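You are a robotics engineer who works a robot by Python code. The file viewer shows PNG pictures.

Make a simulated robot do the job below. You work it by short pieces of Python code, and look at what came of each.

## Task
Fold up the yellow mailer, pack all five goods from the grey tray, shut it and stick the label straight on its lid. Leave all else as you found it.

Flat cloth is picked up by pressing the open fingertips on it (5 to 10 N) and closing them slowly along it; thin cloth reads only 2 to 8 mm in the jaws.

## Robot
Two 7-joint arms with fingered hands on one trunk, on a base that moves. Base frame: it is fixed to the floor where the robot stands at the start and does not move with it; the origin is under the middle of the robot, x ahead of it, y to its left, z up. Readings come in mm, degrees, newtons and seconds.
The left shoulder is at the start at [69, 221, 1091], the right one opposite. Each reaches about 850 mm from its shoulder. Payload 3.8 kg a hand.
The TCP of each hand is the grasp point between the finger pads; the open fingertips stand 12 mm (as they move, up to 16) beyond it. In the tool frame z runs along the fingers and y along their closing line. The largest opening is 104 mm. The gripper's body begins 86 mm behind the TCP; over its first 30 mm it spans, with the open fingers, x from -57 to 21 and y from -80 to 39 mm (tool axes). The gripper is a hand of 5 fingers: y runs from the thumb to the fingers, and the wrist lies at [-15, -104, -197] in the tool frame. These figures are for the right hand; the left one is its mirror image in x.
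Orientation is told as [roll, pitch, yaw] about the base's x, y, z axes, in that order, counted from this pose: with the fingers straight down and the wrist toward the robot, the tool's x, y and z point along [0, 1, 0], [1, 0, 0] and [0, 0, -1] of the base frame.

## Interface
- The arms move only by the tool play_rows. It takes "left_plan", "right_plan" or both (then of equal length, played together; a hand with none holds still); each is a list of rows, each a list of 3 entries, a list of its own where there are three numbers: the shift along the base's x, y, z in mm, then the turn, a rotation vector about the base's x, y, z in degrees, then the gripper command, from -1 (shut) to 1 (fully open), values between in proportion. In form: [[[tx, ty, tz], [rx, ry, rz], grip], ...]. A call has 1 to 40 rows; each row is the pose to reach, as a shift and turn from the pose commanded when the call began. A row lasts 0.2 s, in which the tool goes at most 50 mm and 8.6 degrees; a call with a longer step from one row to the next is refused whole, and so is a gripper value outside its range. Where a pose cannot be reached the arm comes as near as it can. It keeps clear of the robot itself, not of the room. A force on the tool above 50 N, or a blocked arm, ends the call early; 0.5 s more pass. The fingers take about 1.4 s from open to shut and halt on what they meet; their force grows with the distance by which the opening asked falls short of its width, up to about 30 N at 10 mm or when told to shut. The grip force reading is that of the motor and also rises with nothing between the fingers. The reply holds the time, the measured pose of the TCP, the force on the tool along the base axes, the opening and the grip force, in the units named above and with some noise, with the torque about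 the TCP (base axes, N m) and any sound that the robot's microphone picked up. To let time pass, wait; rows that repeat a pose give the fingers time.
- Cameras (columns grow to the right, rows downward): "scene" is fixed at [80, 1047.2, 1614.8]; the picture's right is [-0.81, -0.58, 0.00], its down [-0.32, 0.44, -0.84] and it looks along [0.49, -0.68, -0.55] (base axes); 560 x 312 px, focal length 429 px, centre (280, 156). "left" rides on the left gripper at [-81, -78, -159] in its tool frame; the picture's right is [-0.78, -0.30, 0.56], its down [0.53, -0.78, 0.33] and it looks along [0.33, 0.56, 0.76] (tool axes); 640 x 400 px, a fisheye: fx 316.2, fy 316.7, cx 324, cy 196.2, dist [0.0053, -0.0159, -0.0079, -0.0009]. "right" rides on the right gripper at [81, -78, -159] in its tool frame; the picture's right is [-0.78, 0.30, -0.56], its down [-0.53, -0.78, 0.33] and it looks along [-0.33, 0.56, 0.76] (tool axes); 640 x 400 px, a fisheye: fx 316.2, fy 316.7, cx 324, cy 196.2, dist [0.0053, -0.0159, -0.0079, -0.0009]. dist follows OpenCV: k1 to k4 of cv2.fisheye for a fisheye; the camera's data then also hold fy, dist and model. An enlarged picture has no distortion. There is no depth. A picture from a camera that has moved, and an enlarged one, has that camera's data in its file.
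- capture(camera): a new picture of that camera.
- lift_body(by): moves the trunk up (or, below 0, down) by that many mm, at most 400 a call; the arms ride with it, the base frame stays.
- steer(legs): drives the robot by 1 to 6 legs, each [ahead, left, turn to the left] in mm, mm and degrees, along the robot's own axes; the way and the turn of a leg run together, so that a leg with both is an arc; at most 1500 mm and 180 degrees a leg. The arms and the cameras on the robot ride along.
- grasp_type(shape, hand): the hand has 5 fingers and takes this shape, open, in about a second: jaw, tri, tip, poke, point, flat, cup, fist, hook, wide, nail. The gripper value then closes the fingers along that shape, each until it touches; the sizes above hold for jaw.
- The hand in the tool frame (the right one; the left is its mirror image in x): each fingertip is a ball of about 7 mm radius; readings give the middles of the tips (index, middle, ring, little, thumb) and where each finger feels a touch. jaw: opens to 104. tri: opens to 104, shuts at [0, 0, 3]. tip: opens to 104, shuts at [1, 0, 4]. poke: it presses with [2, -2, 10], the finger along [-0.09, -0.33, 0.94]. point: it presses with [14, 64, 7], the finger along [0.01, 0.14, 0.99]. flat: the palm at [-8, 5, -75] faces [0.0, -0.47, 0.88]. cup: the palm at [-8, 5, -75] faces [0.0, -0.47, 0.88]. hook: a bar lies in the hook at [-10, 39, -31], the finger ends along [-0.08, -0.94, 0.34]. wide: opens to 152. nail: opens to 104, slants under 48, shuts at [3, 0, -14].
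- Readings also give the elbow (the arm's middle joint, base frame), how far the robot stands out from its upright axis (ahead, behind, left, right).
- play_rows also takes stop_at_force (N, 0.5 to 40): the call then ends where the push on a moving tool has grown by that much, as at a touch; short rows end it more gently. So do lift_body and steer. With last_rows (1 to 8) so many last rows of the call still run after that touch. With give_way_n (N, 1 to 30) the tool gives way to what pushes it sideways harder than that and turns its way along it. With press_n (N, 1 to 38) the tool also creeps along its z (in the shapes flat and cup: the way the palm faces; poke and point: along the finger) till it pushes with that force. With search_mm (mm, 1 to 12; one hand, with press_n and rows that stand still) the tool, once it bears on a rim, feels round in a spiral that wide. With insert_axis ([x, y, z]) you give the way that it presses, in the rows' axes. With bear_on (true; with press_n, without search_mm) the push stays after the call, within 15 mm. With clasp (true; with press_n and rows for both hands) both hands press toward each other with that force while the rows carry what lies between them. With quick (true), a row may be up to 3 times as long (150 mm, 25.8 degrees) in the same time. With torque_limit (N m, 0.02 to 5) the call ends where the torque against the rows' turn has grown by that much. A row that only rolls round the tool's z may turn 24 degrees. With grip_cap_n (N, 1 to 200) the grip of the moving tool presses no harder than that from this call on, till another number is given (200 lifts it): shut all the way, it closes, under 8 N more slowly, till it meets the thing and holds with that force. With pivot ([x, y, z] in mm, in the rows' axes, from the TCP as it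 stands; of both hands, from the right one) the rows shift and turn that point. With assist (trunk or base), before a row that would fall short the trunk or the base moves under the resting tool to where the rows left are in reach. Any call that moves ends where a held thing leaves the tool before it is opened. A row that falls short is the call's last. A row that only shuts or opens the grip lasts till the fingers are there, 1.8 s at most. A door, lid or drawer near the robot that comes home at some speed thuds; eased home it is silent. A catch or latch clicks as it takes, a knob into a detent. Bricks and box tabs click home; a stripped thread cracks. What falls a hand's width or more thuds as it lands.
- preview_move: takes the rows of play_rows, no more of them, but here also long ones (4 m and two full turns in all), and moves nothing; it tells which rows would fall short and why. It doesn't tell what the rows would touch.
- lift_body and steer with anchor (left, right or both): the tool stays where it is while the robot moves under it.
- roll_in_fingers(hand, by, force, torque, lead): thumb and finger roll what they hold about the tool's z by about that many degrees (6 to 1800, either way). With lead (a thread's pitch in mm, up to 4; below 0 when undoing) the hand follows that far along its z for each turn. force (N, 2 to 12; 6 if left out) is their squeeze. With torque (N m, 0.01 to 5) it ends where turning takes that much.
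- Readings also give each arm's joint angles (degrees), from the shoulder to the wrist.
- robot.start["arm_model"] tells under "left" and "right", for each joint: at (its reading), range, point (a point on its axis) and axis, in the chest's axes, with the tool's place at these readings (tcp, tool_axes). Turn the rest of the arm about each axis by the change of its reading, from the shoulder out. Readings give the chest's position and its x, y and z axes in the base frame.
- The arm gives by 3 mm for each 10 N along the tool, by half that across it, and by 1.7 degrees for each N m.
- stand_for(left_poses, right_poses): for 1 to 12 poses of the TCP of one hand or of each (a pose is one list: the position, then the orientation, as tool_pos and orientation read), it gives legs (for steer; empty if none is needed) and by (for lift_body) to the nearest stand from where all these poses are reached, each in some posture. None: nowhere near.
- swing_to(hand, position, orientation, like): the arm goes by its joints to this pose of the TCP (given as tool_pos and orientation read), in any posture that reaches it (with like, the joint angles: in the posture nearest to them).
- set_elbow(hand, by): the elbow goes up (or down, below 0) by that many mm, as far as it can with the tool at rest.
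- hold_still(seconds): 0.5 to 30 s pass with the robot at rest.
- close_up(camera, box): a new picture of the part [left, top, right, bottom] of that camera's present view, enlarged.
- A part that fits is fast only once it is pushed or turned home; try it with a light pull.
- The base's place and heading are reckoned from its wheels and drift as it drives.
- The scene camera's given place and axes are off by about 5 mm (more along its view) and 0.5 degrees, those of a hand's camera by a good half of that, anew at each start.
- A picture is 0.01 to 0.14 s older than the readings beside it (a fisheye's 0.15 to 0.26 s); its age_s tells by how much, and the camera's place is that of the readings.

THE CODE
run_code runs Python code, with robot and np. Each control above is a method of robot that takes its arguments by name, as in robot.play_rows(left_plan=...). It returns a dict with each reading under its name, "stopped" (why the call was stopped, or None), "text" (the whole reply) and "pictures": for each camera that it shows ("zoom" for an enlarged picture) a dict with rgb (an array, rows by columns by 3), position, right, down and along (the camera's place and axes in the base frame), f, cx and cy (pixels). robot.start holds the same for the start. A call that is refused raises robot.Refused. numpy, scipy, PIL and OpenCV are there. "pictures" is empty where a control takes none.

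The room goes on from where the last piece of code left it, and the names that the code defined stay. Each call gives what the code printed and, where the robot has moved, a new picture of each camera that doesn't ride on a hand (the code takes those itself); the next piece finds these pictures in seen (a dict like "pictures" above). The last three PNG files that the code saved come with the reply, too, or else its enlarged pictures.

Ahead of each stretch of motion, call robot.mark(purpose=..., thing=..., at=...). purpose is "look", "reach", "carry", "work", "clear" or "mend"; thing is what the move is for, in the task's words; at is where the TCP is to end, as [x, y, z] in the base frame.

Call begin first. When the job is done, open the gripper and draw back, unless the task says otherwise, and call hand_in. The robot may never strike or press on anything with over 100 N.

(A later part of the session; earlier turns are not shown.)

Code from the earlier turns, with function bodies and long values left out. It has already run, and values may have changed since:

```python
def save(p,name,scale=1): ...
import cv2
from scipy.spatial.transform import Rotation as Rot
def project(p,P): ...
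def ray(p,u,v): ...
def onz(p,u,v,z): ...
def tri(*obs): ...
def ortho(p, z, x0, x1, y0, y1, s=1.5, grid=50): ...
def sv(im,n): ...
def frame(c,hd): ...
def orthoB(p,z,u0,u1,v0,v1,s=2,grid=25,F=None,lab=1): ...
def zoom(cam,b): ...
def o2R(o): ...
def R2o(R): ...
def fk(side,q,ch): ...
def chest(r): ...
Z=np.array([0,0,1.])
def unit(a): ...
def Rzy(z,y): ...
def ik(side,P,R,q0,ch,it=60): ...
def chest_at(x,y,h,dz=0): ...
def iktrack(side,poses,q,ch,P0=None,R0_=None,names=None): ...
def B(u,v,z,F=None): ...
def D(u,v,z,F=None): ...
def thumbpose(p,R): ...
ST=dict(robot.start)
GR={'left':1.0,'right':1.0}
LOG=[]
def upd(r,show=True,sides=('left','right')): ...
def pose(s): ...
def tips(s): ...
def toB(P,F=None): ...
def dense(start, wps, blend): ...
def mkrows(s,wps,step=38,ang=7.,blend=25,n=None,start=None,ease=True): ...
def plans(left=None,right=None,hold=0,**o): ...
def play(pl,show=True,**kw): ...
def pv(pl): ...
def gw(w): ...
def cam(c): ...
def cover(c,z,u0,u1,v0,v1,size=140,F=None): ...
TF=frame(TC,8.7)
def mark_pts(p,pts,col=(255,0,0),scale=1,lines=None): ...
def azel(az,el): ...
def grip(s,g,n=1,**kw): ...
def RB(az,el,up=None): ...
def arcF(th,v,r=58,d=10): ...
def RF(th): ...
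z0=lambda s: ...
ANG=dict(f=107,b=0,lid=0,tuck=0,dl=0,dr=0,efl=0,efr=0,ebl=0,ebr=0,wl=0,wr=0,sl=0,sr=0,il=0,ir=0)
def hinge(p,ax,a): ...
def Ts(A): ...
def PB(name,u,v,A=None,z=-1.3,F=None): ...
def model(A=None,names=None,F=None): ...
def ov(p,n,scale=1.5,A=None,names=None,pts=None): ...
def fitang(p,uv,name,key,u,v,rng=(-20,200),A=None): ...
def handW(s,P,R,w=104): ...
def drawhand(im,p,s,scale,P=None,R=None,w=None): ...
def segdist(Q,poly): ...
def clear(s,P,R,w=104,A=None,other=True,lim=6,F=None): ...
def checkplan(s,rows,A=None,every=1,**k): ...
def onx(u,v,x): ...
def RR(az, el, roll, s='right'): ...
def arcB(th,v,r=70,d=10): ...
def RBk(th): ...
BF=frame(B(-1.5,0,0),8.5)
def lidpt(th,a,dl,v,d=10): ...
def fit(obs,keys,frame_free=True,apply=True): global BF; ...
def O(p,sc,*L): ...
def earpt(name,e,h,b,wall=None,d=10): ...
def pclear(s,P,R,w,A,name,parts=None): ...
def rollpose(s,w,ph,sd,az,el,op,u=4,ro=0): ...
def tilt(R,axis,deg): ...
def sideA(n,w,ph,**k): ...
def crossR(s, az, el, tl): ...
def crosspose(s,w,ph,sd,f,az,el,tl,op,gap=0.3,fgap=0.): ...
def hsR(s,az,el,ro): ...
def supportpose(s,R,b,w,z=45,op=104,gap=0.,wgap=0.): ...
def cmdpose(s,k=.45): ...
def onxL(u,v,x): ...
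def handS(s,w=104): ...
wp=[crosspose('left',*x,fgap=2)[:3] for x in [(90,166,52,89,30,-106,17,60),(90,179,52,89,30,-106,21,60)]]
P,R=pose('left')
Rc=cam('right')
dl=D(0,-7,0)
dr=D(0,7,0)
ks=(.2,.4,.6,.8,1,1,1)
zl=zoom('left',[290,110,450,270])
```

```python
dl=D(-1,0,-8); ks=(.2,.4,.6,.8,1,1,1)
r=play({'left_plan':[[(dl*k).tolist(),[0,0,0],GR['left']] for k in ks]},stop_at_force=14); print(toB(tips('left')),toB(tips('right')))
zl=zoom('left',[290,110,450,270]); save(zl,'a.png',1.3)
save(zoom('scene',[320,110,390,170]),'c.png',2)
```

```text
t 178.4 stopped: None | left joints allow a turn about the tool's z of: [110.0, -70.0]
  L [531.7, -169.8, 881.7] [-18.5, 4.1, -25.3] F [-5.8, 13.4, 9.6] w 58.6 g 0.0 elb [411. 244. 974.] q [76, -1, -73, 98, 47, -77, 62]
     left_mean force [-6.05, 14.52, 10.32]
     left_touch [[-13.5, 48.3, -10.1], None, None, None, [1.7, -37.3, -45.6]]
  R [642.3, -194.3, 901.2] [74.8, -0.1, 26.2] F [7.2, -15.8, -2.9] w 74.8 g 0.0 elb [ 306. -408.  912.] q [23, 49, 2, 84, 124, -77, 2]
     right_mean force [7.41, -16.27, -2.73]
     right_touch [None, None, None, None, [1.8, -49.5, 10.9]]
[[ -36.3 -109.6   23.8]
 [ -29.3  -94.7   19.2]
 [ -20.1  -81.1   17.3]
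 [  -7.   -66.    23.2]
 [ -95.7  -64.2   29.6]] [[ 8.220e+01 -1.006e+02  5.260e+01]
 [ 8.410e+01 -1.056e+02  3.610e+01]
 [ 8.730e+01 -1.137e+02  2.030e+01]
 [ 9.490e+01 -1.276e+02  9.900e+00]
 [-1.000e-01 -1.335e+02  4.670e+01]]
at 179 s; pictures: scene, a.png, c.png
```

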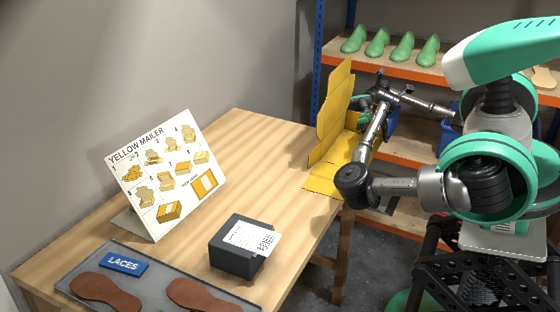

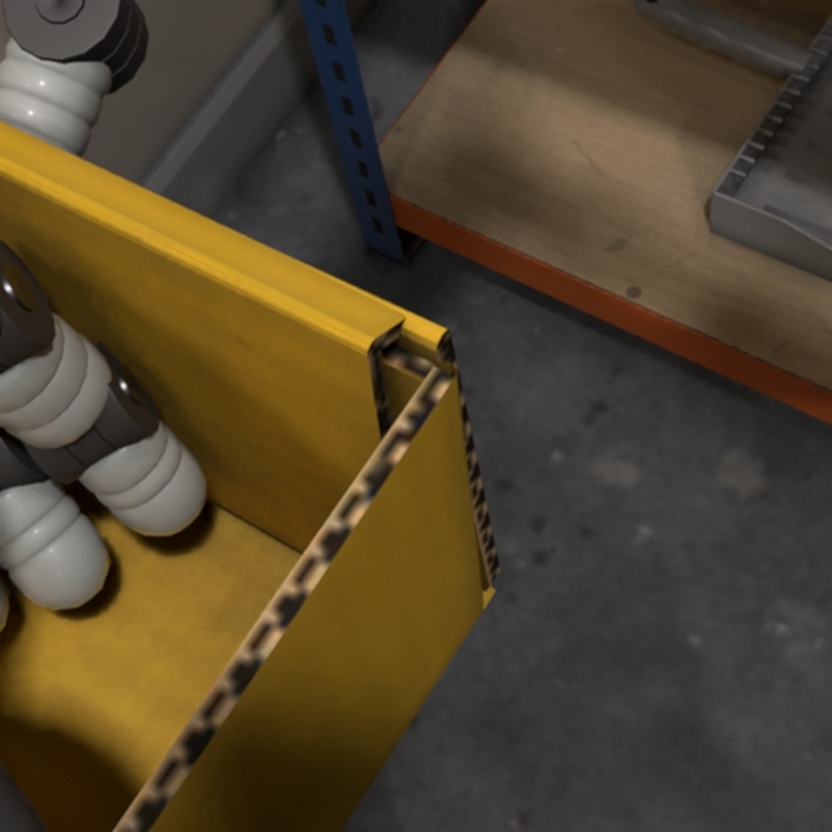

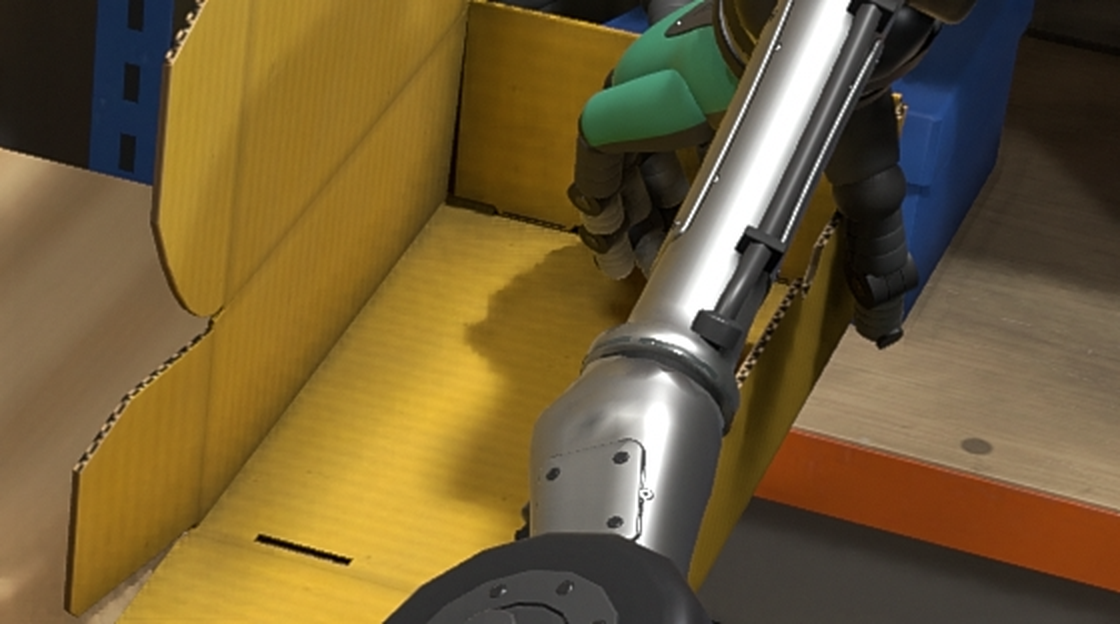

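```python
print([l for t in LOG for l in t.split('\n') if any(k in l.lower() for k in ('sound','click','thud','heard'))], [k for k in ST.keys()])
z=zoom('scene',[335,120,375,142]); im=np.clip((z['rgb']/255.)**.6*255,0,255).astype(np.uint8); sv(cv2.resize(im,None,fx=2,fy=2,interpolation=cv2.INTER_CUBIC),'a.png')
z=zoom('left',[310,185,370,245]); im=np.clip((z['rgb']/255.)**.7*255,0,255).astype(np.uint8); sv(cv2.resize(im,None,fx=1.3,fy=1.3,interpolation=cv2.INTER_CUBIC),'b.png')
z=zoom('right',[270,160,380,290]); im=np.clip((z['rgb']/255.)**.6*255,0,255).astype(np.uint8); sv(cv2.resize(im,None,fx=1.3,fy=1.3,interpolation=cv2.INTER_CUBIC),'c.png')
```

```text
[] ['stopped', 'text', 'time_s', 'left_tool_pos', 'left_orientation', 'left_wrist_force', 'left_wrist_torque', 'left_width', 'left_grasp_force', 'left_shape', 'left_fingertips', 'left_joint angles', 'left_elbow', 'right_tool_pos', 'right_orientation', 'right_wrist_force', 'right_wrist_torque', 'right_width', 'right_grasp_force', 'right_shape', 'right_fingertips', 'right_joint angles', 'right_elbow', 'trunk travel left (down, up)', 'robot x, y, heading', 'stands out', 'chest position', 'chest axes', 'pictures', 'arm_model', "left joints allow a turn about the tool's z of", "right joints allow a turn about the tool's z of", 'left_touch', 'stopped in row 8 (left hand)', 'left_still pressing with', 'left_mean force', 'right_mean force', 'right_touch', 'stopped in row 7 (left hand)']
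at 179 s; pictures: a.png, b.png, c.png
```

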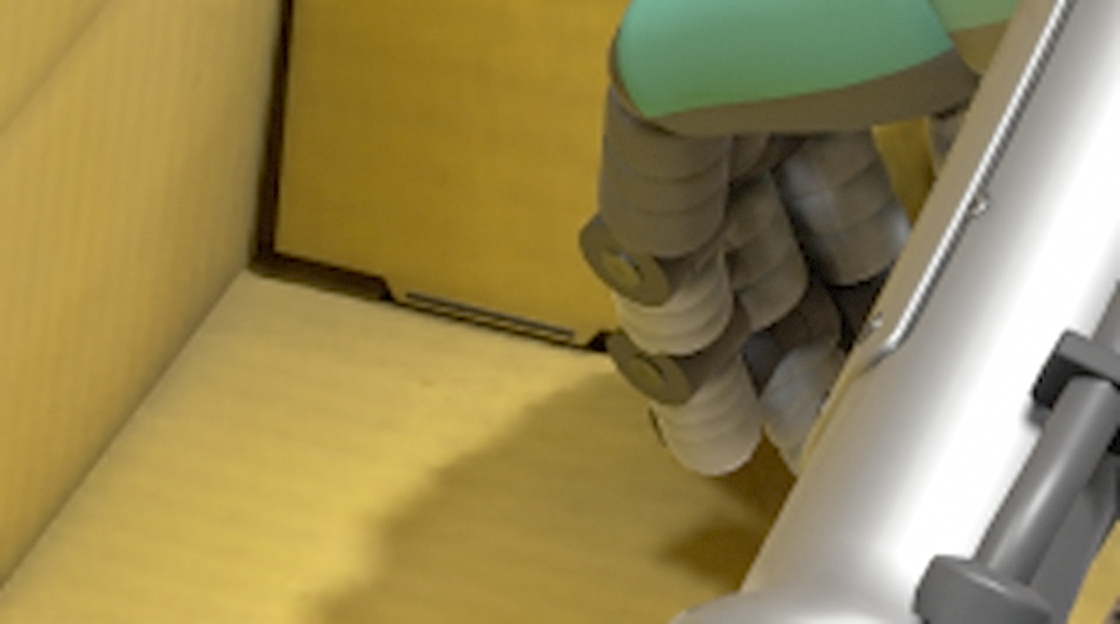

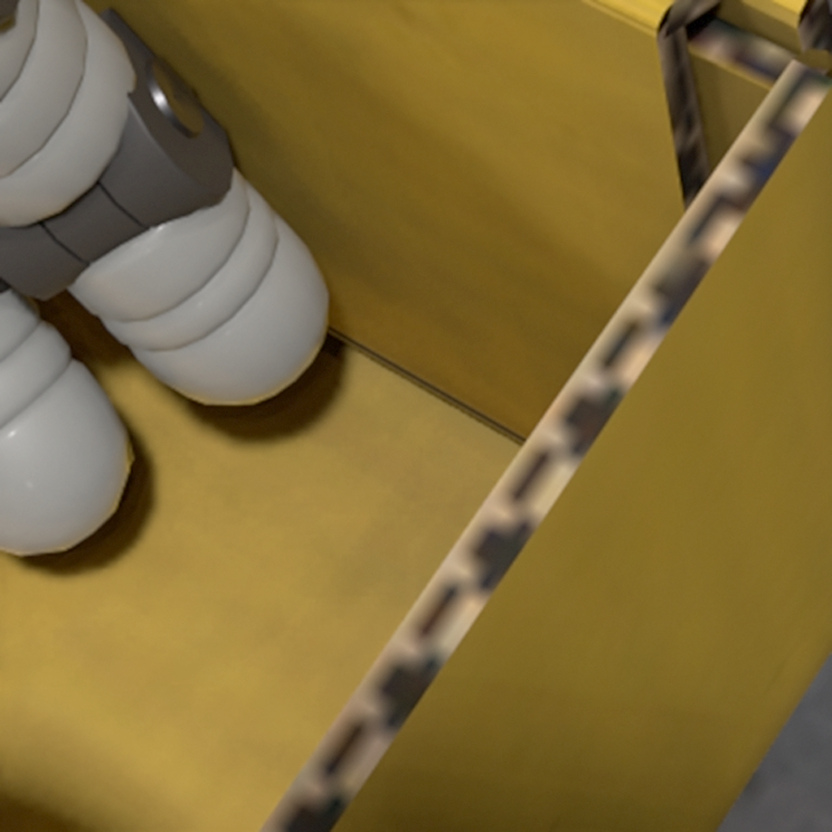

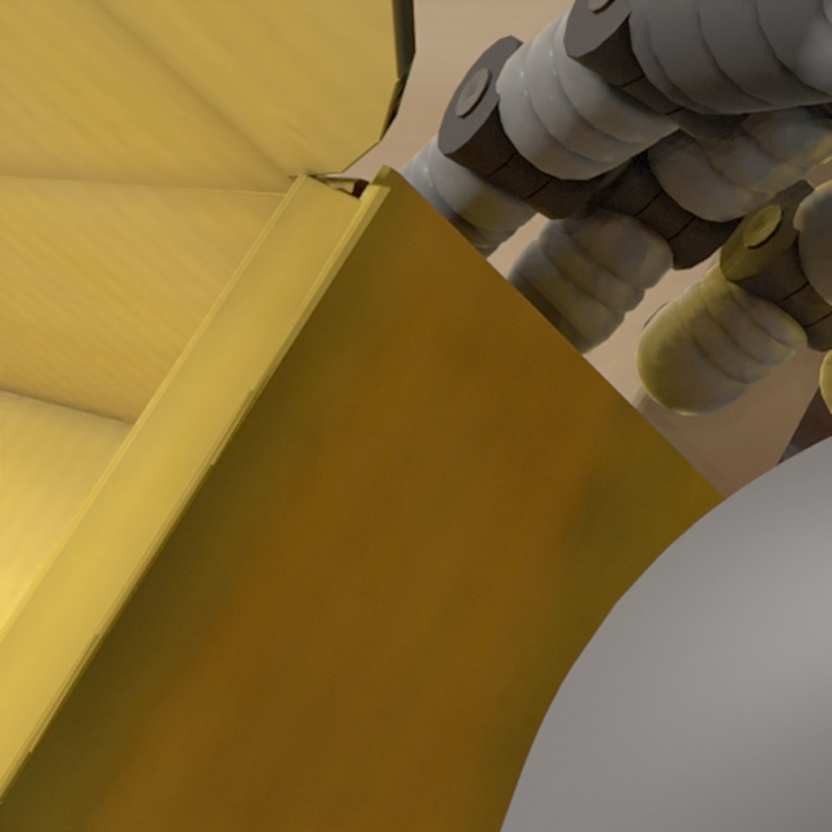

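```python
d=46*TF[2]; ks=(.08,.22,.4,.6,.78,.92,1)
robot.mark(purpose='carry',thing='yellow mailer',at=(pose('left')[0]+d).tolist())
up=np.array([0,0,4.])
r=play({'left_plan':[[(d*k+up*min(1,k*6)).tolist(),[0,0,0],GR['left']] for k in ks],'right_plan':[[(d*k).tolist(),[0,0,0],GR['right']] for k in ks]})
BF=frame(BF[0]+d,6.8); print(toB(tips('left')),toB(tips('right')))
robot.mark(purpose='work',thing='yellow mailer right inner wall',at=(pose('left')[0]-3*Z).tolist())
dl=D(-4,-3,-15); ks=(.2,.4,.55,.7,.85,1,1,1)
r=play({'left_plan':[[(dl*k).tolist(),[0,0,0],GR['left']] for k in ks]},stop_at_force=22); print(toB(tips('left')),toB(tips('right')))
zl=zoom('left',[290,110,450,270]); save(zl,'a.png',1.3)
save(zoom('scene',[315,115,385,175]),'c.png',2)
```

```text
t 180.5 stopped: None | left joints allow a turn about the tool's z of: [140.0, -100.0] / right joints allow a turn about the tool's z of: [140.0, -80.0]
  L [524.9, -124.6, 882.1] [-18.6, 4.5, -25.2] F [-6.2, 13.4, 4.2] w 58.9 g 0.0 elb [405. 287. 968.] q [75, 8, -71, 107, 49, -78, 62]
     left_touch [[-12.9, 47.9, -9.9], None, None, None, [2.0, -37.9, -45.1]]
  R [635.7, -148.8, 898.9] [74.9, -0.1, 26.0] F [5.8, -12.9, -2.9] w 72.8 g 0.1 elb [ 300. -404.  901.] q [21, 47, 0, 91, 121, -71, 6]
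     right_touch [None, None, None, None, [5.3, -48.7, 10.4]]
[[ -36.1 -109.8   23.2]
 [ -29.3  -94.9   19.4]
 [ -20.1  -81.2   17.4]
 [  -6.9  -66.1   23.3]
 [ -95.6  -64.5   30.2]] [[ 8.250e+01 -1.008e+02  5.030e+01]
 [ 8.440e+01 -1.058e+02  3.380e+01]
 [ 8.760e+01 -1.139e+02  1.800e+01]
 [ 9.510e+01 -1.278e+02  7.500e+00]
 [ 1.000e-01 -1.327e+02  4.550e+01]]
t 182.6 stopped: None | left joints allow a turn about the tool's z of: [140.0, -100.0]
  L [521.3, -127.3, 873.1] [-18.4, 3.8, -24.8] F [-6.9, 16.7, 16.6] w 59.7 g 0.1 elb [404. 286. 963.] q [74, 8, -72, 107, 47, -78, 63]
     left_mean force [-7.27, 17.0, 17.45]
     left_touch [[-12.4, 46.0, -9.8], None, None, None, [2.2, -34.7, -53.1]]
  R [635.3, -148.2, 900.7] [74.7, -0.2, 26.1] F [6.4, -14.4, -3.2] w 72.7 g 0.1 elb [ 302. -404.  902.] q [21, 47, 0, 91, 121, -71, 6]
     right_mean force [7.55, -14.36, -2.74]
     right_touch [None, None, None, None, [2.7, -48.8, 11.2]]
[[ -41.1 -110.6   15.3]
 [ -33.   -96.9   10.8]
 [ -23.9  -83.2    8.9]
 [ -10.9  -68.    14.9]
 [-101.   -67.8   19.4]] [[  82.2 -100.1   52.1]
 [  84.1 -105.1   35.7]
 [  87.3 -113.2   19.9]
 [  94.9 -127.2    9.5]
 [   0.3 -132.4   46.3]]
at 183 s; pictures: scene, a.png, c.png
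```

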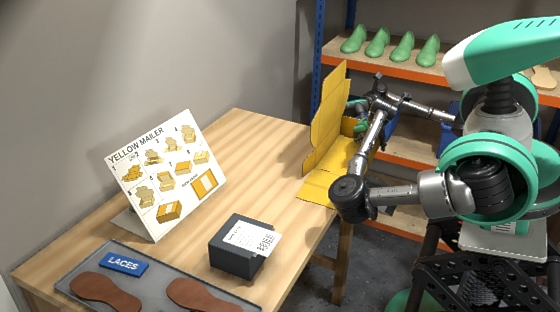

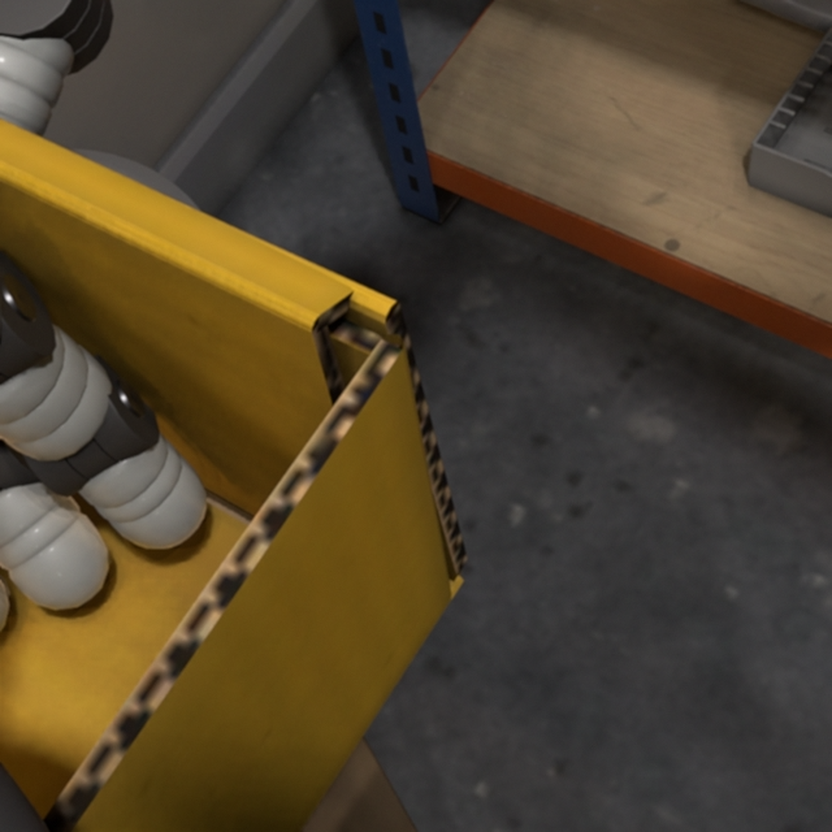

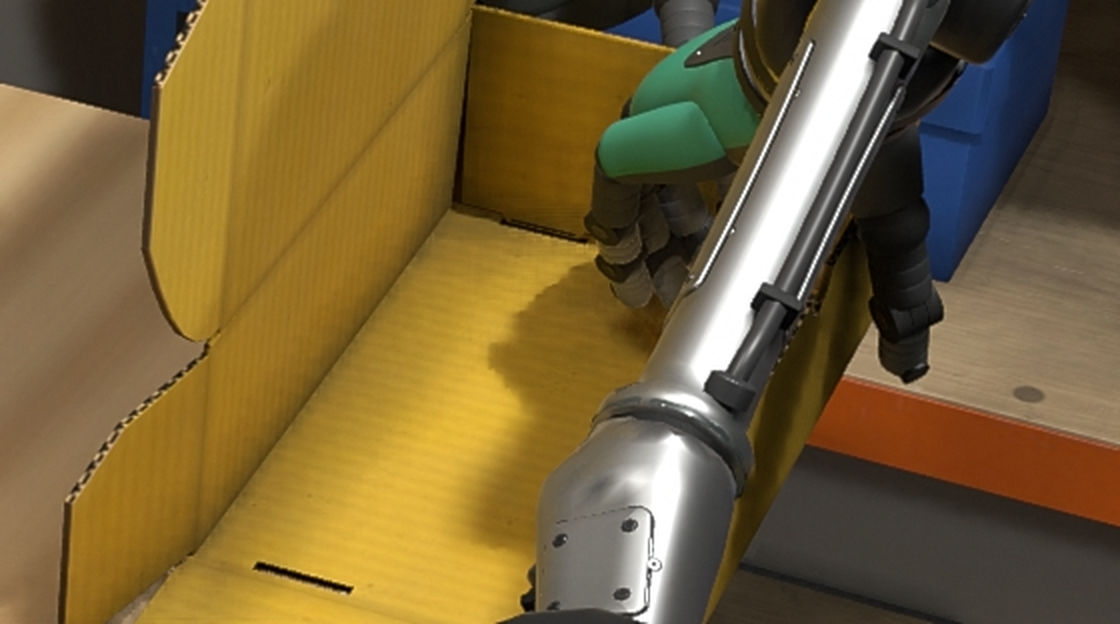

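```python
def sg(z,n,g=.65,k=1.4): sv(cv2.resize(np.clip((z['rgb']/255.)**g*255,0,255).astype(np.uint8),None,fx=k,fy=k,interpolation=cv2.INTER_CUBIC),n)
sg(zoom('scene',[332,127,370,148]),'a.png',k=2); sg(zoom('left',[310,155,380,225]),'b.png'); sg(zoom('right',[130,300,230,400]),'c.png')
```

```text
at 183 s; pictures: a.png, b.png, c.png
```

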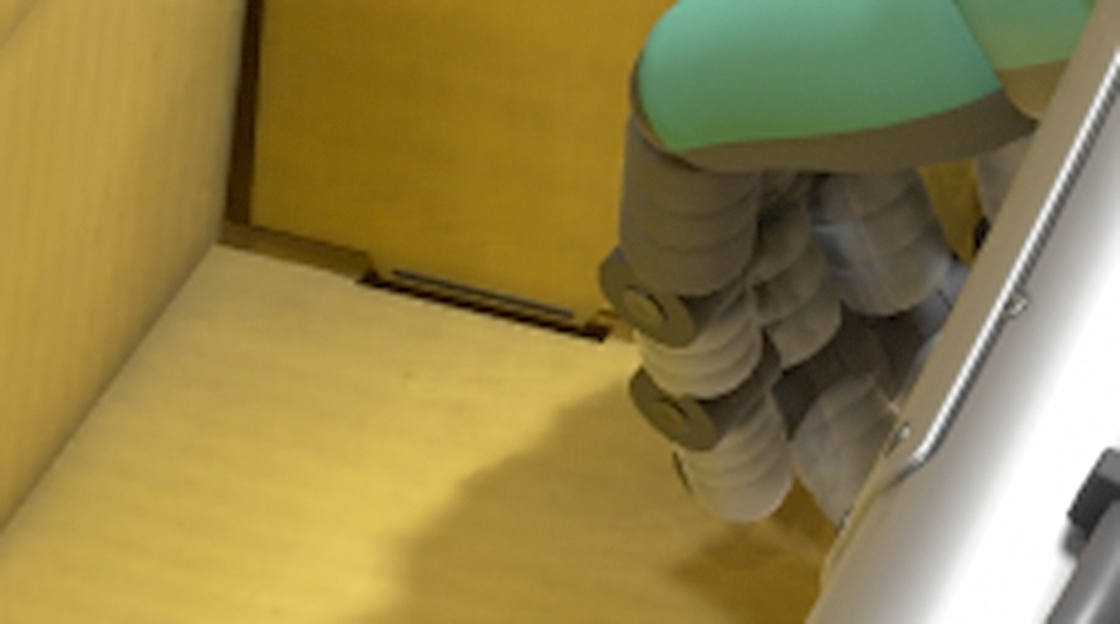

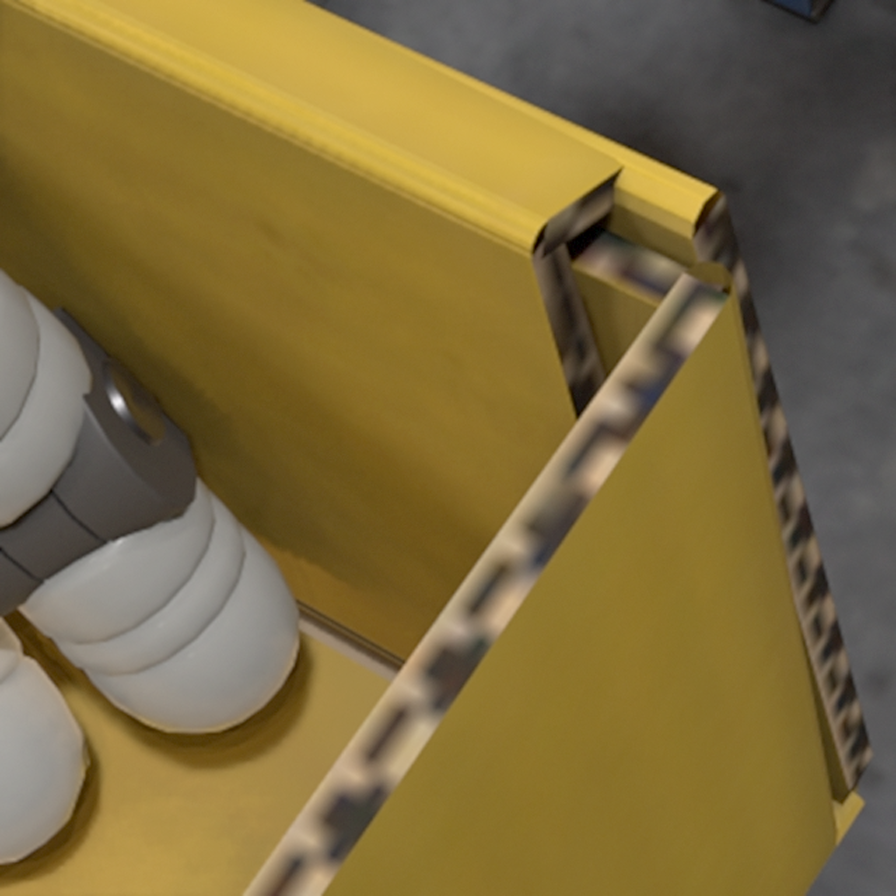

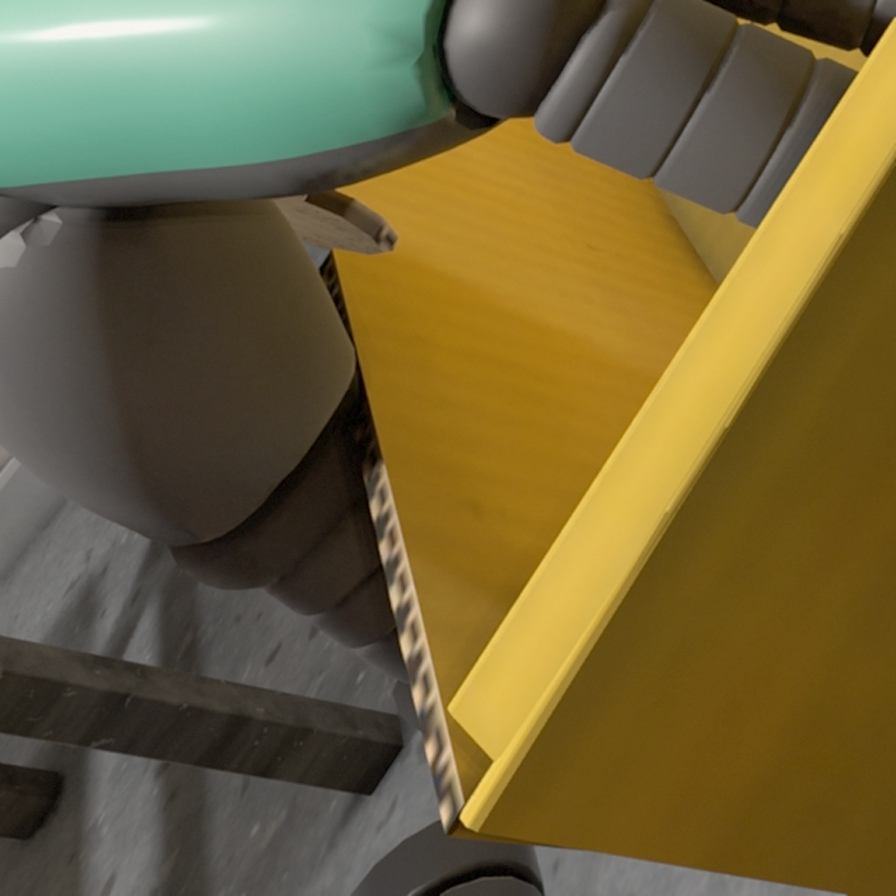

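```python
dl=D(-1,5,9); dr=D(0,-6,0); ks=(.3,.65,1,1,1)
r=play({'left_plan':[[(dl*k).tolist(),[0,0,0],GR['left']] for k in ks],'right_plan':[[(dr*k).tolist(),[0,0,0],GR['right']] for k in ks]}); print(toB(tips('left')),toB(tips('right')))
ANG.update(f=90,b=90,wr=90,sr=68,ir=112,lid=1)
def thp(p,R,op): return (p-R@np.array([0,-op/2-7,2.5]),R,gw(op))
vt=toB(tips('right'))[4][1]
wpR=[thp(B(2,vt-1,46),hsR('right',88,-15,86),72),thp(B(7,vt-1,44),hsR('right',80,-13,60),60),thp(B(13,vt-1,40),hsR('right',85,-13,28),56),thp(B(18,vt-1,33),hsR('right',90,-17,4),55)]
for w in wpR: print(toB(w[0]+w[1]@np.array([[6,(w[2]+1)*26+7,4],[-28,(w[2]+1)*26+7,0]]).T.T[0]),clear('right',w[0],w[1],(w[2]+1)*52,lim=8))
pl=plans(right=wpR,step=25,blend=10); pv(pl); checkplan('right',pl['right_plan'],lim=4)
sg(zoom('scene',[332,127,370,148]),'a.png',k=2)
```

```text
t 184.2 stopped: None | left joints allow a turn about the tool's z of: [140.0, -100.0] / right joints allow a turn about the tool's z of: [130.0, -80.0]
  L [519.7, -125.2, 876.3] [-18.4, 4.6, -25.5] F [-0.7, 4.3, 3.4] w 59.5 g 0.0 elb [405. 289. 966.] q [75, 8, -72, 107, 48, -78, 62]
     left_mean force [-1.78, 5.6, 3.65]
     left_touch [[-13.3, 48.1, -9.9], None, None, None, [3.2, -34.8, -53.1]]
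  R [634.8, -150.2, 900.2] [75.0, 0.0, 25.4] F [0.7, -6.0, -2.1] w 74.8 g 0.1 elb [ 298. -405.  901.] q [20, 47, 1, 92, 121, -71, 6]
     right_mean force [1.08, -5.13, -2.09]
     right_touch [None, None, None, None, [5.7, -47.7, 9.9]]
[[ -40.4 -110.8   18.2]
 [ -34.6  -95.    13.5]
 [ -25.3  -81.4   11.6]
 [ -12.1  -66.4   17.5]
 [-100.6  -64.1   22. ]] [[  81.7 -102.5   51.5]
 [  83.5 -107.5   35. ]
 [  86.5 -115.6   19.2]
 [  93.9 -129.6    8.7]
 [  -1.4 -132.8   49.2]]
[  87.5 -132.2   57.2] ['wr:th0 5', 'HAND:th0-m2 24']
[  69.1 -133.6   84.8] ['dr:i1 -4', 'ebr:th0 8', 'wr:th0 5', 'HAND:th0-m2 26']
[  41.9 -120.3  102.6] ['dr:r2 -10', 'ebr:th0 8', 'wr:th0 5', 'HAND:th0-m2 30']
[  16.8 -112.1   98.8] ['dr:l1 -3', 'ebr:th0 8', 'wr:th0 5']
rows 16 every row is in reach
right fingertips at the last pose, as now bent (base frame): [[609.0, -139.0, 961.0], [626.0, -137.0, 960.0], [643.0, -139.0, 960.0], [660.0, -150.0, 965.0], [609.0, -165.0, 876.0]]
 row 0 ['b:i0 0', 'ebr:m0 3', 'wr:r0 3', 'HAND:th0-i2 23']
 row 1 ['b:i0 2', 'ebr:i0 2', 'wr:i0 1', 'HAND:th0-i2 23']
 row 2 ['wr:i0 4', 'HAND:th0-m2 24']
 row 3 ['HAND:th0-m2 24']
 row 4 ['dr:i0 1', 'HAND:th0-m2 25']
 row 5 ['dr:i0 -5', 'HAND:th0-m2 26']
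 row 6 ['dr:i1 -4', 'HAND:th0-m2 26']
 row 7 ['dr:m1 -3', 'HAND:th0-m2 27']
 row 8 ['dr:m1 -8', 'HAND:th0-m2 28']
 row 9 ['dr:m2 -5', 'HAND:th0-m2 29']
 row 10 ['dr:r1 -8', 'HAND:th0-m2 29']
 row 11 ['dr:r2 -8']
 row 12 ['dr:l0 -5']
 row 13 ['dr:l1 -9']
 row 14 ['dr:l1 -6']
 row 15 ['dr:l1 -3']
at 184 s; pictures: scene, a.png
```

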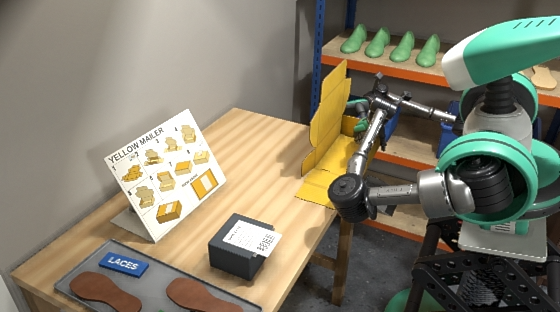

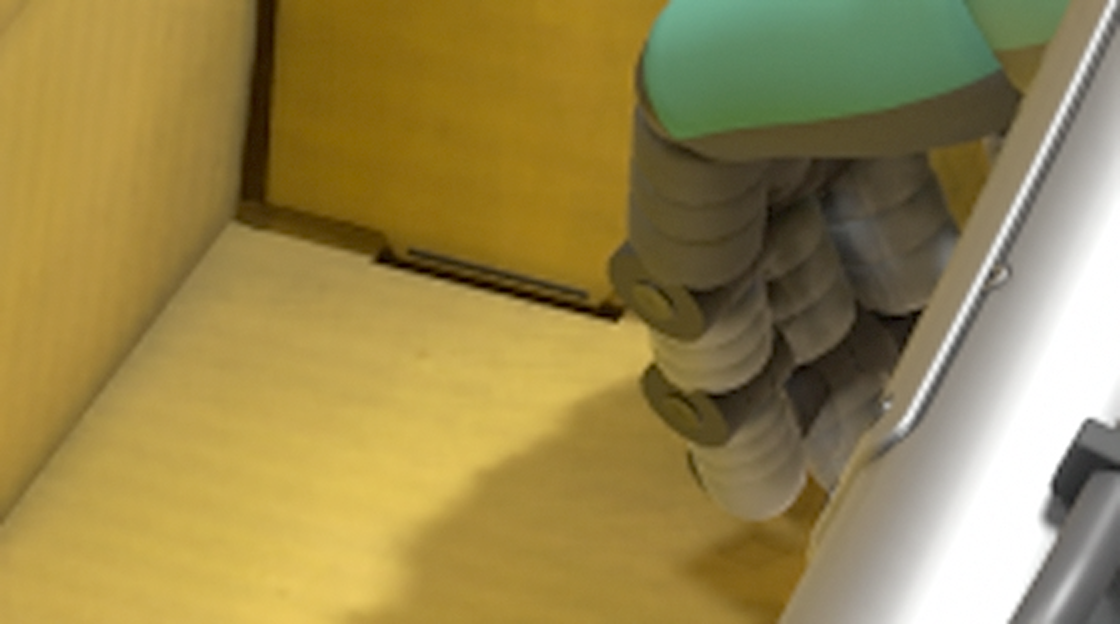

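```python
pS=cam('scene');pL=cam('left');pR=cam('right')
sg(pL,'a.png');sg(pR,'b.png'); save(pS,'c.png',2)
for s in ('left','right'): print(s,toB(tips(s)))
print({k:v for k,v in ST.items() if k!='text'})
```

```text
left [[ -40.4 -110.8   18.2]
 [ -34.6  -95.    13.5]
 [ -25.3  -81.4   11.6]
 [ -12.1  -66.4   17.5]
 [-100.6  -64.1   22. ]]
right [[  81.7 -102.5   51.5]
 [  83.5 -107.5   35. ]
 [  86.5 -115.6   19.2]
 [  93.9 -129.6    8.7]
 [  -1.4 -132.8   49.2]]
{'stopped': None, 'time_s': 184.2, 'left_tool_pos': [519.7, -125.2, 876.3], 'left_orientation': [-18.4, 4.6, -25.5], 'left_wrist_force': [-0.7, 4.3, 3.4], 'left_wrist_torque': [0.1, -0.07, 0.43], 'left_width': 59.5, 'left_grasp_force': 0.0, 'left_shape': 'jaw', 'left_fingertips': [[-6.8, 38.9, 3.8], [10.4, 35.8, 3.3], [26.6, 36.5, -0.1], [43.4, 39.2, -12.2], [0.9, -37.0, 3.7]], 'left_joint angles': [74.7, 7.6, -71.9, 107.0, 48.3, -78.4, 62.1], 'left_elbow': [405.4, 289.3, 966.5], 'right_tool_pos': [634.8, -150.2, 900.2], 'right_orientation': [75.0, 0.0, 25.4], 'right_wrist_force': [0.7, -6.0, -2.1], 'right_wrist_torque': [0.0, -0.09, 0.23], 'right_width': 74.8, 'right_grasp_force': 0.1, 'right_shape': 'jaw', 'right_fingertips': [[6.2, 43.6, 4.6], [-11.1, 43.7, 3.7], [-28.6, 44.0, -0.5], [-42.8, 46.5, -12.9], [3.4, -44.8, 3.0]], 'right_joint angles': [20.1, 47.3, 0.7, 91.9, 121.0, -70.9, 5.9], 'right_elbow': [297.5, -404.9, 901.3], 'trunk travel left (down, up)': [-175.0, 282.0], 'robot x, y, heading': [108.0, 7.4, 8.8], 'stands out': [577.0, 378.0, 311.0, 507.0], 'chest position': [138.0, 12.2, 1098.4], 'chest axes': [[0.9675, 0.1473, -0.2057], [-0.1505, 0.9886, 0.0002], [0.2034, 0.0307, 0.9786]], 'pictures': {'scene': {'position': array([  80. , 1047.2, 1614.8]), 'right': array([-0.812 , -0.5837,  0.    ]), 'down':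 array([-0.3197,  0.4447, -0.8366]), 'along': array([ 0.4884, -0.6793, -0.5477]), 'f': 428.6, 'cx': 280.0, 'cy': 156.0, 'age_s': 0.108, 'rgb': array([[[ 64,  62,  54],
        [ 64,  61,  53],
        [ 65,  62,  53],
        ...,
        [ 83,  76,  66],
        [ 84,  77,  68],
        [ 84,  76,  67]],

       [[ 64,  63,  54],
        [ 65,  63,  54],
        [ 66,  63,  54],
        ...,
        [ 84,  77,  68],
        [ 82,  75,  66],
        [ 83,  76,  67]],

       [[ 66,  64,  56],
        [ 66,  63,  55],
        [ 69,  66,  58],
        ...,
        [ 83,  76,  67],
        [ 83,  77,  68],
        [ 83,  77,  68]],

       ...,

       [[165, 164, 155],
        [167, 165, 157],
        [165, 164, 155],
        ...,
        [ 43,  44,  44],
        [ 39,  39,  40],
        [ 18,  18,  19]],

       [[165, 166, 156],
        [165, 164, 155],
        [166, 164, 155],
        ...,
        [ 41,  42,  43],
        [ 89,  90,  91],
        [ 38,  38,  40]],

       [[164, 165, 154],
        [165, 165, 155],
        [165, 163, 153],
        ...,
        [ 20,  20,  22],
        [ 38,  39,  40],
        [ 43,  44,  44]]], shape=(312, 560, 3), dtype=uint8)}, 'right': {'position': array([ 433. , -119.4, 1187.7]), 'right': array([ 0.2963, -0.7757,  0.5571]), 'down': array([-0.7765, -0.5354, -0.3323]), 'along': array([ 0.556 , -0.3341, -0.7611]), 'f': 316.2, 'cx': 324.0, 'cy': 196.2, 'fy': 316.7, 'dist': array([ 0.0053, -0.0159, -0.0079, -0.0009]), 'model': 'fisheye', 'age_s': 0.208, 'rgb': array([[[1, 0, 1],
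        [1, 0, 1],
        [1, 1, 1],
        ...,
        [0, 1, 1],
        [0, 1, 1],
        [0, 0, 0]],

       [[0, 0, 0],
        [0, 0, 1],
        [2, 1, 1],
        ...,
        [0, 0, 0],
        [0, 0, 0],
        [0, 0, 0]],

       [[0, 0, 1],
        [1, 0, 2],
        [0, 0, 0],
        ...,
        [0, 1, 1],
        [0, 0, 0],
        [0, 0, 0]],

       ...,

       [[0, 0, 1],
        [1, 1, 2],
        [0, 0, 0],
        ...,
        [0, 0, 0],
        [1, 1, 1],
        [0, 0, 1]],

       [[0, 1, 1],
        [0, 0, 0],
        [1, 1, 1],
        ...,
        [0, 0, 0],
        [0, 0, 0],
        [1, 0, 1]],

       [[0, 1, 1],
        [0, 0, 0],
        [1, 1, 1],
        ...,
        [0, 0, 0],
        [0, 0, 1],
        [0, 0, 1]]], shape=(400, 640, 3), dtype=uint8)}, 'left': {'position': array([ 422.6,  166.8, 1222.1]), 'right': array([-0.297 , -0.7765, -0.5558]), 'down': array([-0.7768,  0.535 , -0.3324]), 'along': array([ 0.5554,  0.333 , -0.762 ]), 'f': 316.2, 'cx': 324.0, 'cy': 196.2, 'fy': 316.7, 'dist': array([ 0.0053, -0.0159, -0.0079, -0.0009]), 'model': 'fisheye', 'age_s': 0.191, 'rgb': array([[[0, 1, 0],
        [0, 0, 0],
        [0, 0, 0],
        ...,
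        [0, 0, 0],
        [0, 0, 0],
        [0, 0, 0]],

       [[1, 2, 0],
        [0, 0, 0],
        [0, 1, 0],
        ...,
        [0, 0, 0],
        [0, 1, 0],
        [0, 0, 0]],

       [[0, 1, 0],
        [0, 0, 0],
        [0, 0, 0],
        ...,
        [1, 1, 0],
        [0, 0, 0],
        [1, 2, 1]],

       ...,

       [[1, 0, 0],
        [0, 0, 0],
        [1, 1, 1],
        ...,
        [0, 0, 0],
        [1, 1, 0],
        [0, 0, 0]],

       [[2, 1, 0],
        [0, 0, 0],
        [1, 2, 1],
        ...,
        [0, 0, 0],
        [1, 0, 0],
        [0, 0, 0]],

       [[0, 0, 0],
        [0, 1, 0],
        [1, 2, 1],
        ...,
        [0, 0, 0],
        [0, 0, 0],
        [0, 0, 0]]], shape=(400, 640, 3), dtype=uint8)}}, 'arm_model': {'left': {'at': [70.26, 45.65, -18.64, 118.2, 55.64, -115.12, 36.21], 'range': [[-66.0, 170.0], [-23.0, 147.0], [-147.0, 147.0], [2.0, 144.0], [-164.0, 164.0], [-115.0, 115.0], [-172.0, 172.0]], 'point': [[39.6, 152.1, 0.2], [39.6, 221.1, 0.2], [97.3, 283.7, -20.5], [247.6, 423.3, -44.6], [289.1, 382.7, 47.7], [324.9, 263.4, 232.8], [366.3, 263.4, 196.6]], 'axis': [[0.0, -1.0, 0.0], [0.3374, 0.0, 0.9414], [-0.658, -0.7151, 0.2358], [0.53, -0.6623, -0.5296], [-0.1605, 0.5349, -0.8295], [-0.3883, -0.8069, -0.4452], [-0.7535, -0.0001, 0.6575]], 'slides': [False, False, False, False, False, False, False], 'tcp': [467.7, 248.4, 61.3], 'tool_axes': [[-0.0002, 1.0, 0.0], [0.9785, 0.0002, 0.2061], [0.2061, 0.0001, -0.9785]]}, 'right': {'at': [67.26, 37.72, -23.09, 119.48, 46.56, -115.08, 39.09], 'range': [[-66.0, 170.0], [-23.0, 147.0], [-147.0, 147.0], [2.0, 144.0], [-164.0, 164.0], [-115.0, 115.0], [-172.0, 172.0]], 'point': [[39.6, -152.1, 0.2], [39.6, -221.1, 0.2], [103.6, -274.7, -26.6], [269.8, -390.6, -66.7], [311.9, -341.9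, 21.3], [343.8, -214.5, 201.6], [385.2, -214.5, 165.4]], 'axis': [[0.0, -1.0, 0.0], [-0.3862, 0.0, -0.9224], [0.7297, -0.6117, -0.3056], [-0.3675, -0.7277, 0.5791], [0.1428, 0.5712, 0.8083], [0.4145, -0.7761, 0.4752], [0.7535, -0.0001, -0.6574]], 'slides': [False, False, False, False, False, False, False], 'tcp': [486.6, -199.5, 30.1], 'tool_axes': [[0.0, 1.0, -0.0001], [0.9785, 0.0, 0.2061], [0.2061, -0.0001, -0.9785]]}}, "left joints allow a turn about the tool's z of": [140.0, -100.0], "right joints allow a turn about the tool's z of": [130.0, -80.0], 'left_touch': [[-13.3, 48.1, -9.9], None, None, None, [3.2, -34.8, -53.1]], 'stopped in row 8 (left hand)': "the force on the tool changed by as much as was asked; the commanded pose now lies on the row's line, as far along as the tool got", 'left_still pressing with': 18, 'left_mean force': [-1.78, 5.6, 3.65], 'right_mean force': [1.08, -5.13, -2.09], 'right_touch': [None, None, None, None, [5.7, -47.7, 9.9]], 'stopped in row 7 (left hand)': "the force on the tool changed by as much as was asked; the commanded pose now lies on the row's line, as far along as the tool got"}
at 184 s; pictures: a.png, b.png, c.png
```

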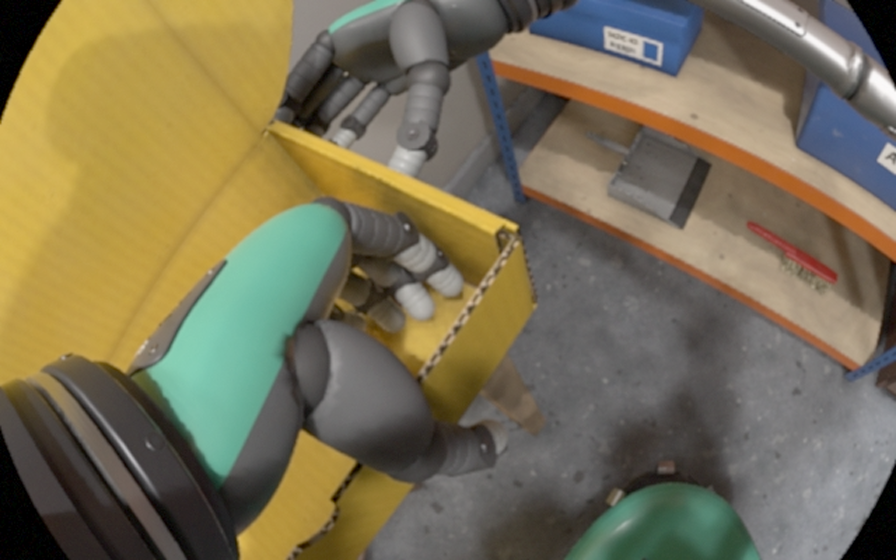

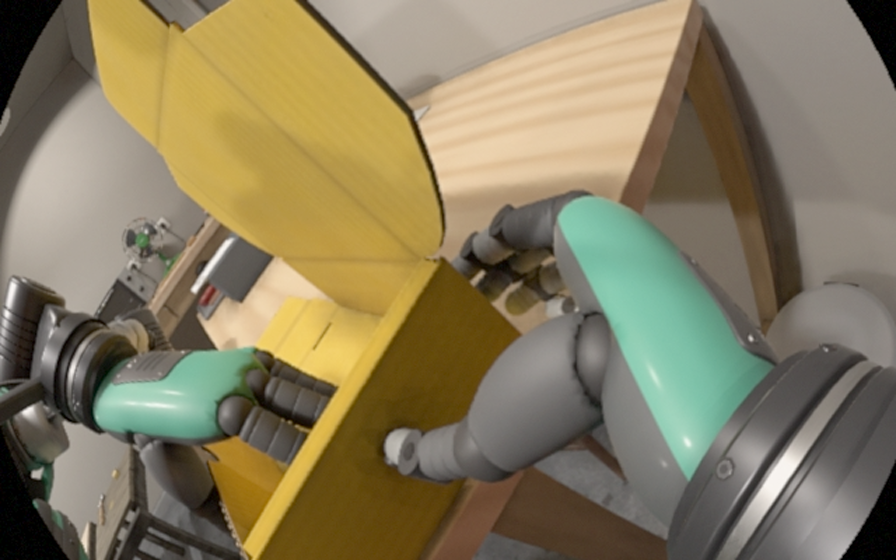

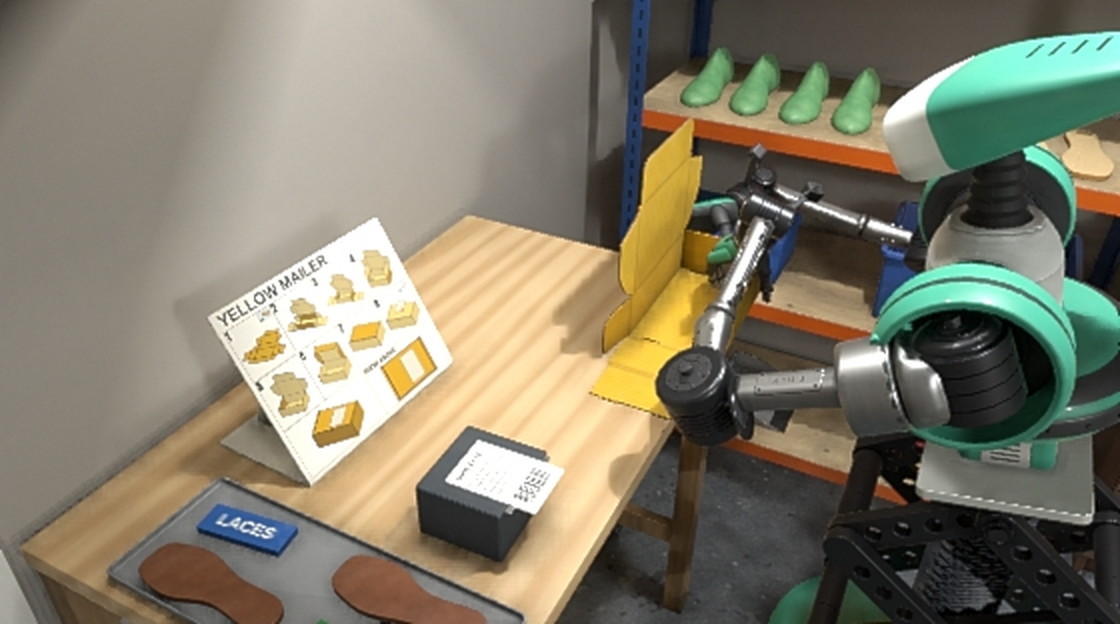

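```python
def poses_along(s,rows):
    P0,R0=pose(s)
    return [(P0+np.array(t),Rot.from_rotvec(rv,degrees=True).as_matrix()@R0,(g+1)*52) for t,rv,g in rows]
wpR=[thp(B(-1,-131.5,49),hsR('right',92,-15,88),66),
     thp(B(0,-131.5,48),hsR('right',78,-15,78),40),
     thp(B(4,-131,46),hsR('right',76,-15,45),36),
     thp(B(12,-131,42),hsR('right',80,-14,15),50),
     thp(B(16,-131,38),hsR('right',88,-12,4),52),
     ]
pl=plans(right=wpR)
for i,(P,R,w) in enumerate(poses_along('right',pl['right_plan'])):
    tp=toB(P+np.array([[6,w/2+7,4],[-11,w/2+7,4],[-28,w/2+8,0],[0,-w/2-7,2.5]])@R.T)
    print(i,round(w),clear('right',P,R,w),tp.tolist())
pv(pl)
```

```text
0 72 ['b:i0 -1', 'ebr:m0 1', 'wr:r0 1', 'ir:i0 5', 'HAND:th0-i2 22'] [[81.8, -107.6, 52.6], [83.1, -111.8, 36.2], [86.3, -119.5, 20.9], [-0.6, -133.2, 46.6]]
1 69 ['b:i0 -3', 'ebr:i0 -3', 'wr:i0 -3', 'ir:i0 1', 'HAND:th0-i2 21'] [[80.3, -116.8, 55.0], [81.3, -121.1, 38.6], [83.8, -129.1, 23.3], [-1.1, -132.2, 47.8]]
2 63 ['b:i0 -0', 'ebr:i0 -0', 'wr:i0 -4', 'ir:i0 3', 'HAND:th0-i2 20'] [[75.2, -125.3, 58.0], [76.3, -129.7, 41.6], [78.5, -137.9, 26.3], [-1.1, -131.2, 48.3]]
3 53 ['efr:th0 6', 'ebr:i0 6', 'wr:th0 2', 'HAND:th0-i2 20'] [[64.8, -131.6, 61.3], [66.5, -136.2, 45.0], [68.9, -144.7, 29.9], [-0.7, -130.8, 47.9]]
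4 44 ['wr:th0 2', 'HAND:th1-i2 20'] [[54.9, -134.3, 65.3], [57.9, -139.3, 49.3], [61.3, -148.1, 34.6], [-0.2, -131.1, 47.4]]
5 40 ['wr:th0 2', 'HAND:th1-i2 20'] [[49.4, -133.8, 69.7], [54.2, -139.1, 54.3], [59.1, -148.3, 40.3], [0.3, -131.3, 46.9]]
6 38 ['wr:th0 2', 'HAND:th1-i2 21'] [[45.7, -132.2, 73.9], [52.3, -137.8, 59.3], [59.0, -147.2, 46.2], [1.0, -131.2, 46.4]]
7 37 ['ebr:th0 6', 'wr:i0 2', 'HAND:th1-i2 21'] [[42.7, -130.3, 78.0], [51.0, -136.1, 64.3], [59.3, -145.6, 52.3], [1.9, -131.1, 46.0]]
8 38 ['ebr:th0 5', 'wr:i0 2', 'ir:i0 6', 'HAND:th0-m2 22'] [[39.9, -128.3, 82.0], [49.8, -134.1, 69.5], [59.7, -143.7, 58.6], [2.9, -131.1, 45.6]]
9 38 ['ebr:th0 5', 'wr:th0 2', 'ir:i0 6', 'HAND:th0-m2 22'] [[37.2, -126.2, 85.9], [48.7, -131.9, 74.7], [59.9, -141.4, 65.3], [3.9, -131.0, 45.1]]
10 40 ['ebr:th0 5', 'wr:th0 2', 'HAND:th0-m2 23'] [[34.8, -124.0, 89.9], [47.6, -129.5, 80.2], [60.1, -138.7, 72.3], [5.2, -130.9, 44.5]]
11 43 ['dr:r1 3', 'ebr:th0 5', 'wr:th0 2', 'HAND:th0-m2 24'] [[32.4, -121.7, 94.1], [46.4, -126.8, 86.0], [60.1, -135.6, 79.6], [6.7, -130.9, 43.6]]
12 46 ['dr:l0 4', 'ebr:th0 5', 'wr:th0 2', 'HAND:th0-m2 25'] [[29.6, -119.4, 98.1], [44.6, -124.0, 91.5], [59.3, -132.2, 86.8], [8.7, -131.0, 42.7]]
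13 49 ['dr:l0 -2', 'ebr:th0 5', 'wr:th0 2', 'HAND:th0-m2 26'] [[26.2, -117.4, 101.2], [42.0, -121.3, 96.3], [57.5, -128.8, 93.3], [10.9, -131.1, 41.7]]
14 51 ['dr:l1 -2', 'ebr:th0 5', 'wr:th0 2', 'HAND:th0-m2 28'] [[22.1, -116.0, 102.9], [38.5, -118.9, 99.7], [54.7, -125.5, 98.3], [13.2, -131.1, 40.5]]
15 52 ['dr:l1 -0', 'ebr:th0 5', 'wr:th0 2', 'HAND:th0-m2 29'] [[17.5, -115.7, 102.8], [34.3, -117.3, 100.9], [51.0, -122.5, 100.8], [15.1, -131.1, 38.8]]
16 52 ['dr:l1 0', 'ebr:th0 5', 'wr:th0 2', 'HAND:th0-m2 30'] [[15.2, -115.7, 102.5], [32.1, -116.6, 101.3], [49.0, -121.1, 102.0], [16.0, -131.0, 38.0]]
rows 17 every row is in reach
right fingertips at the last pose, as now bent (base frame): [[608.0, -143.0, 967.0], [625.0, -142.0, 966.0], [642.0, -145.0, 965.0], [658.0, -156.0, 969.0], [606.0, -162.0, 880.0]]
at 184 s; pictures: scene
```

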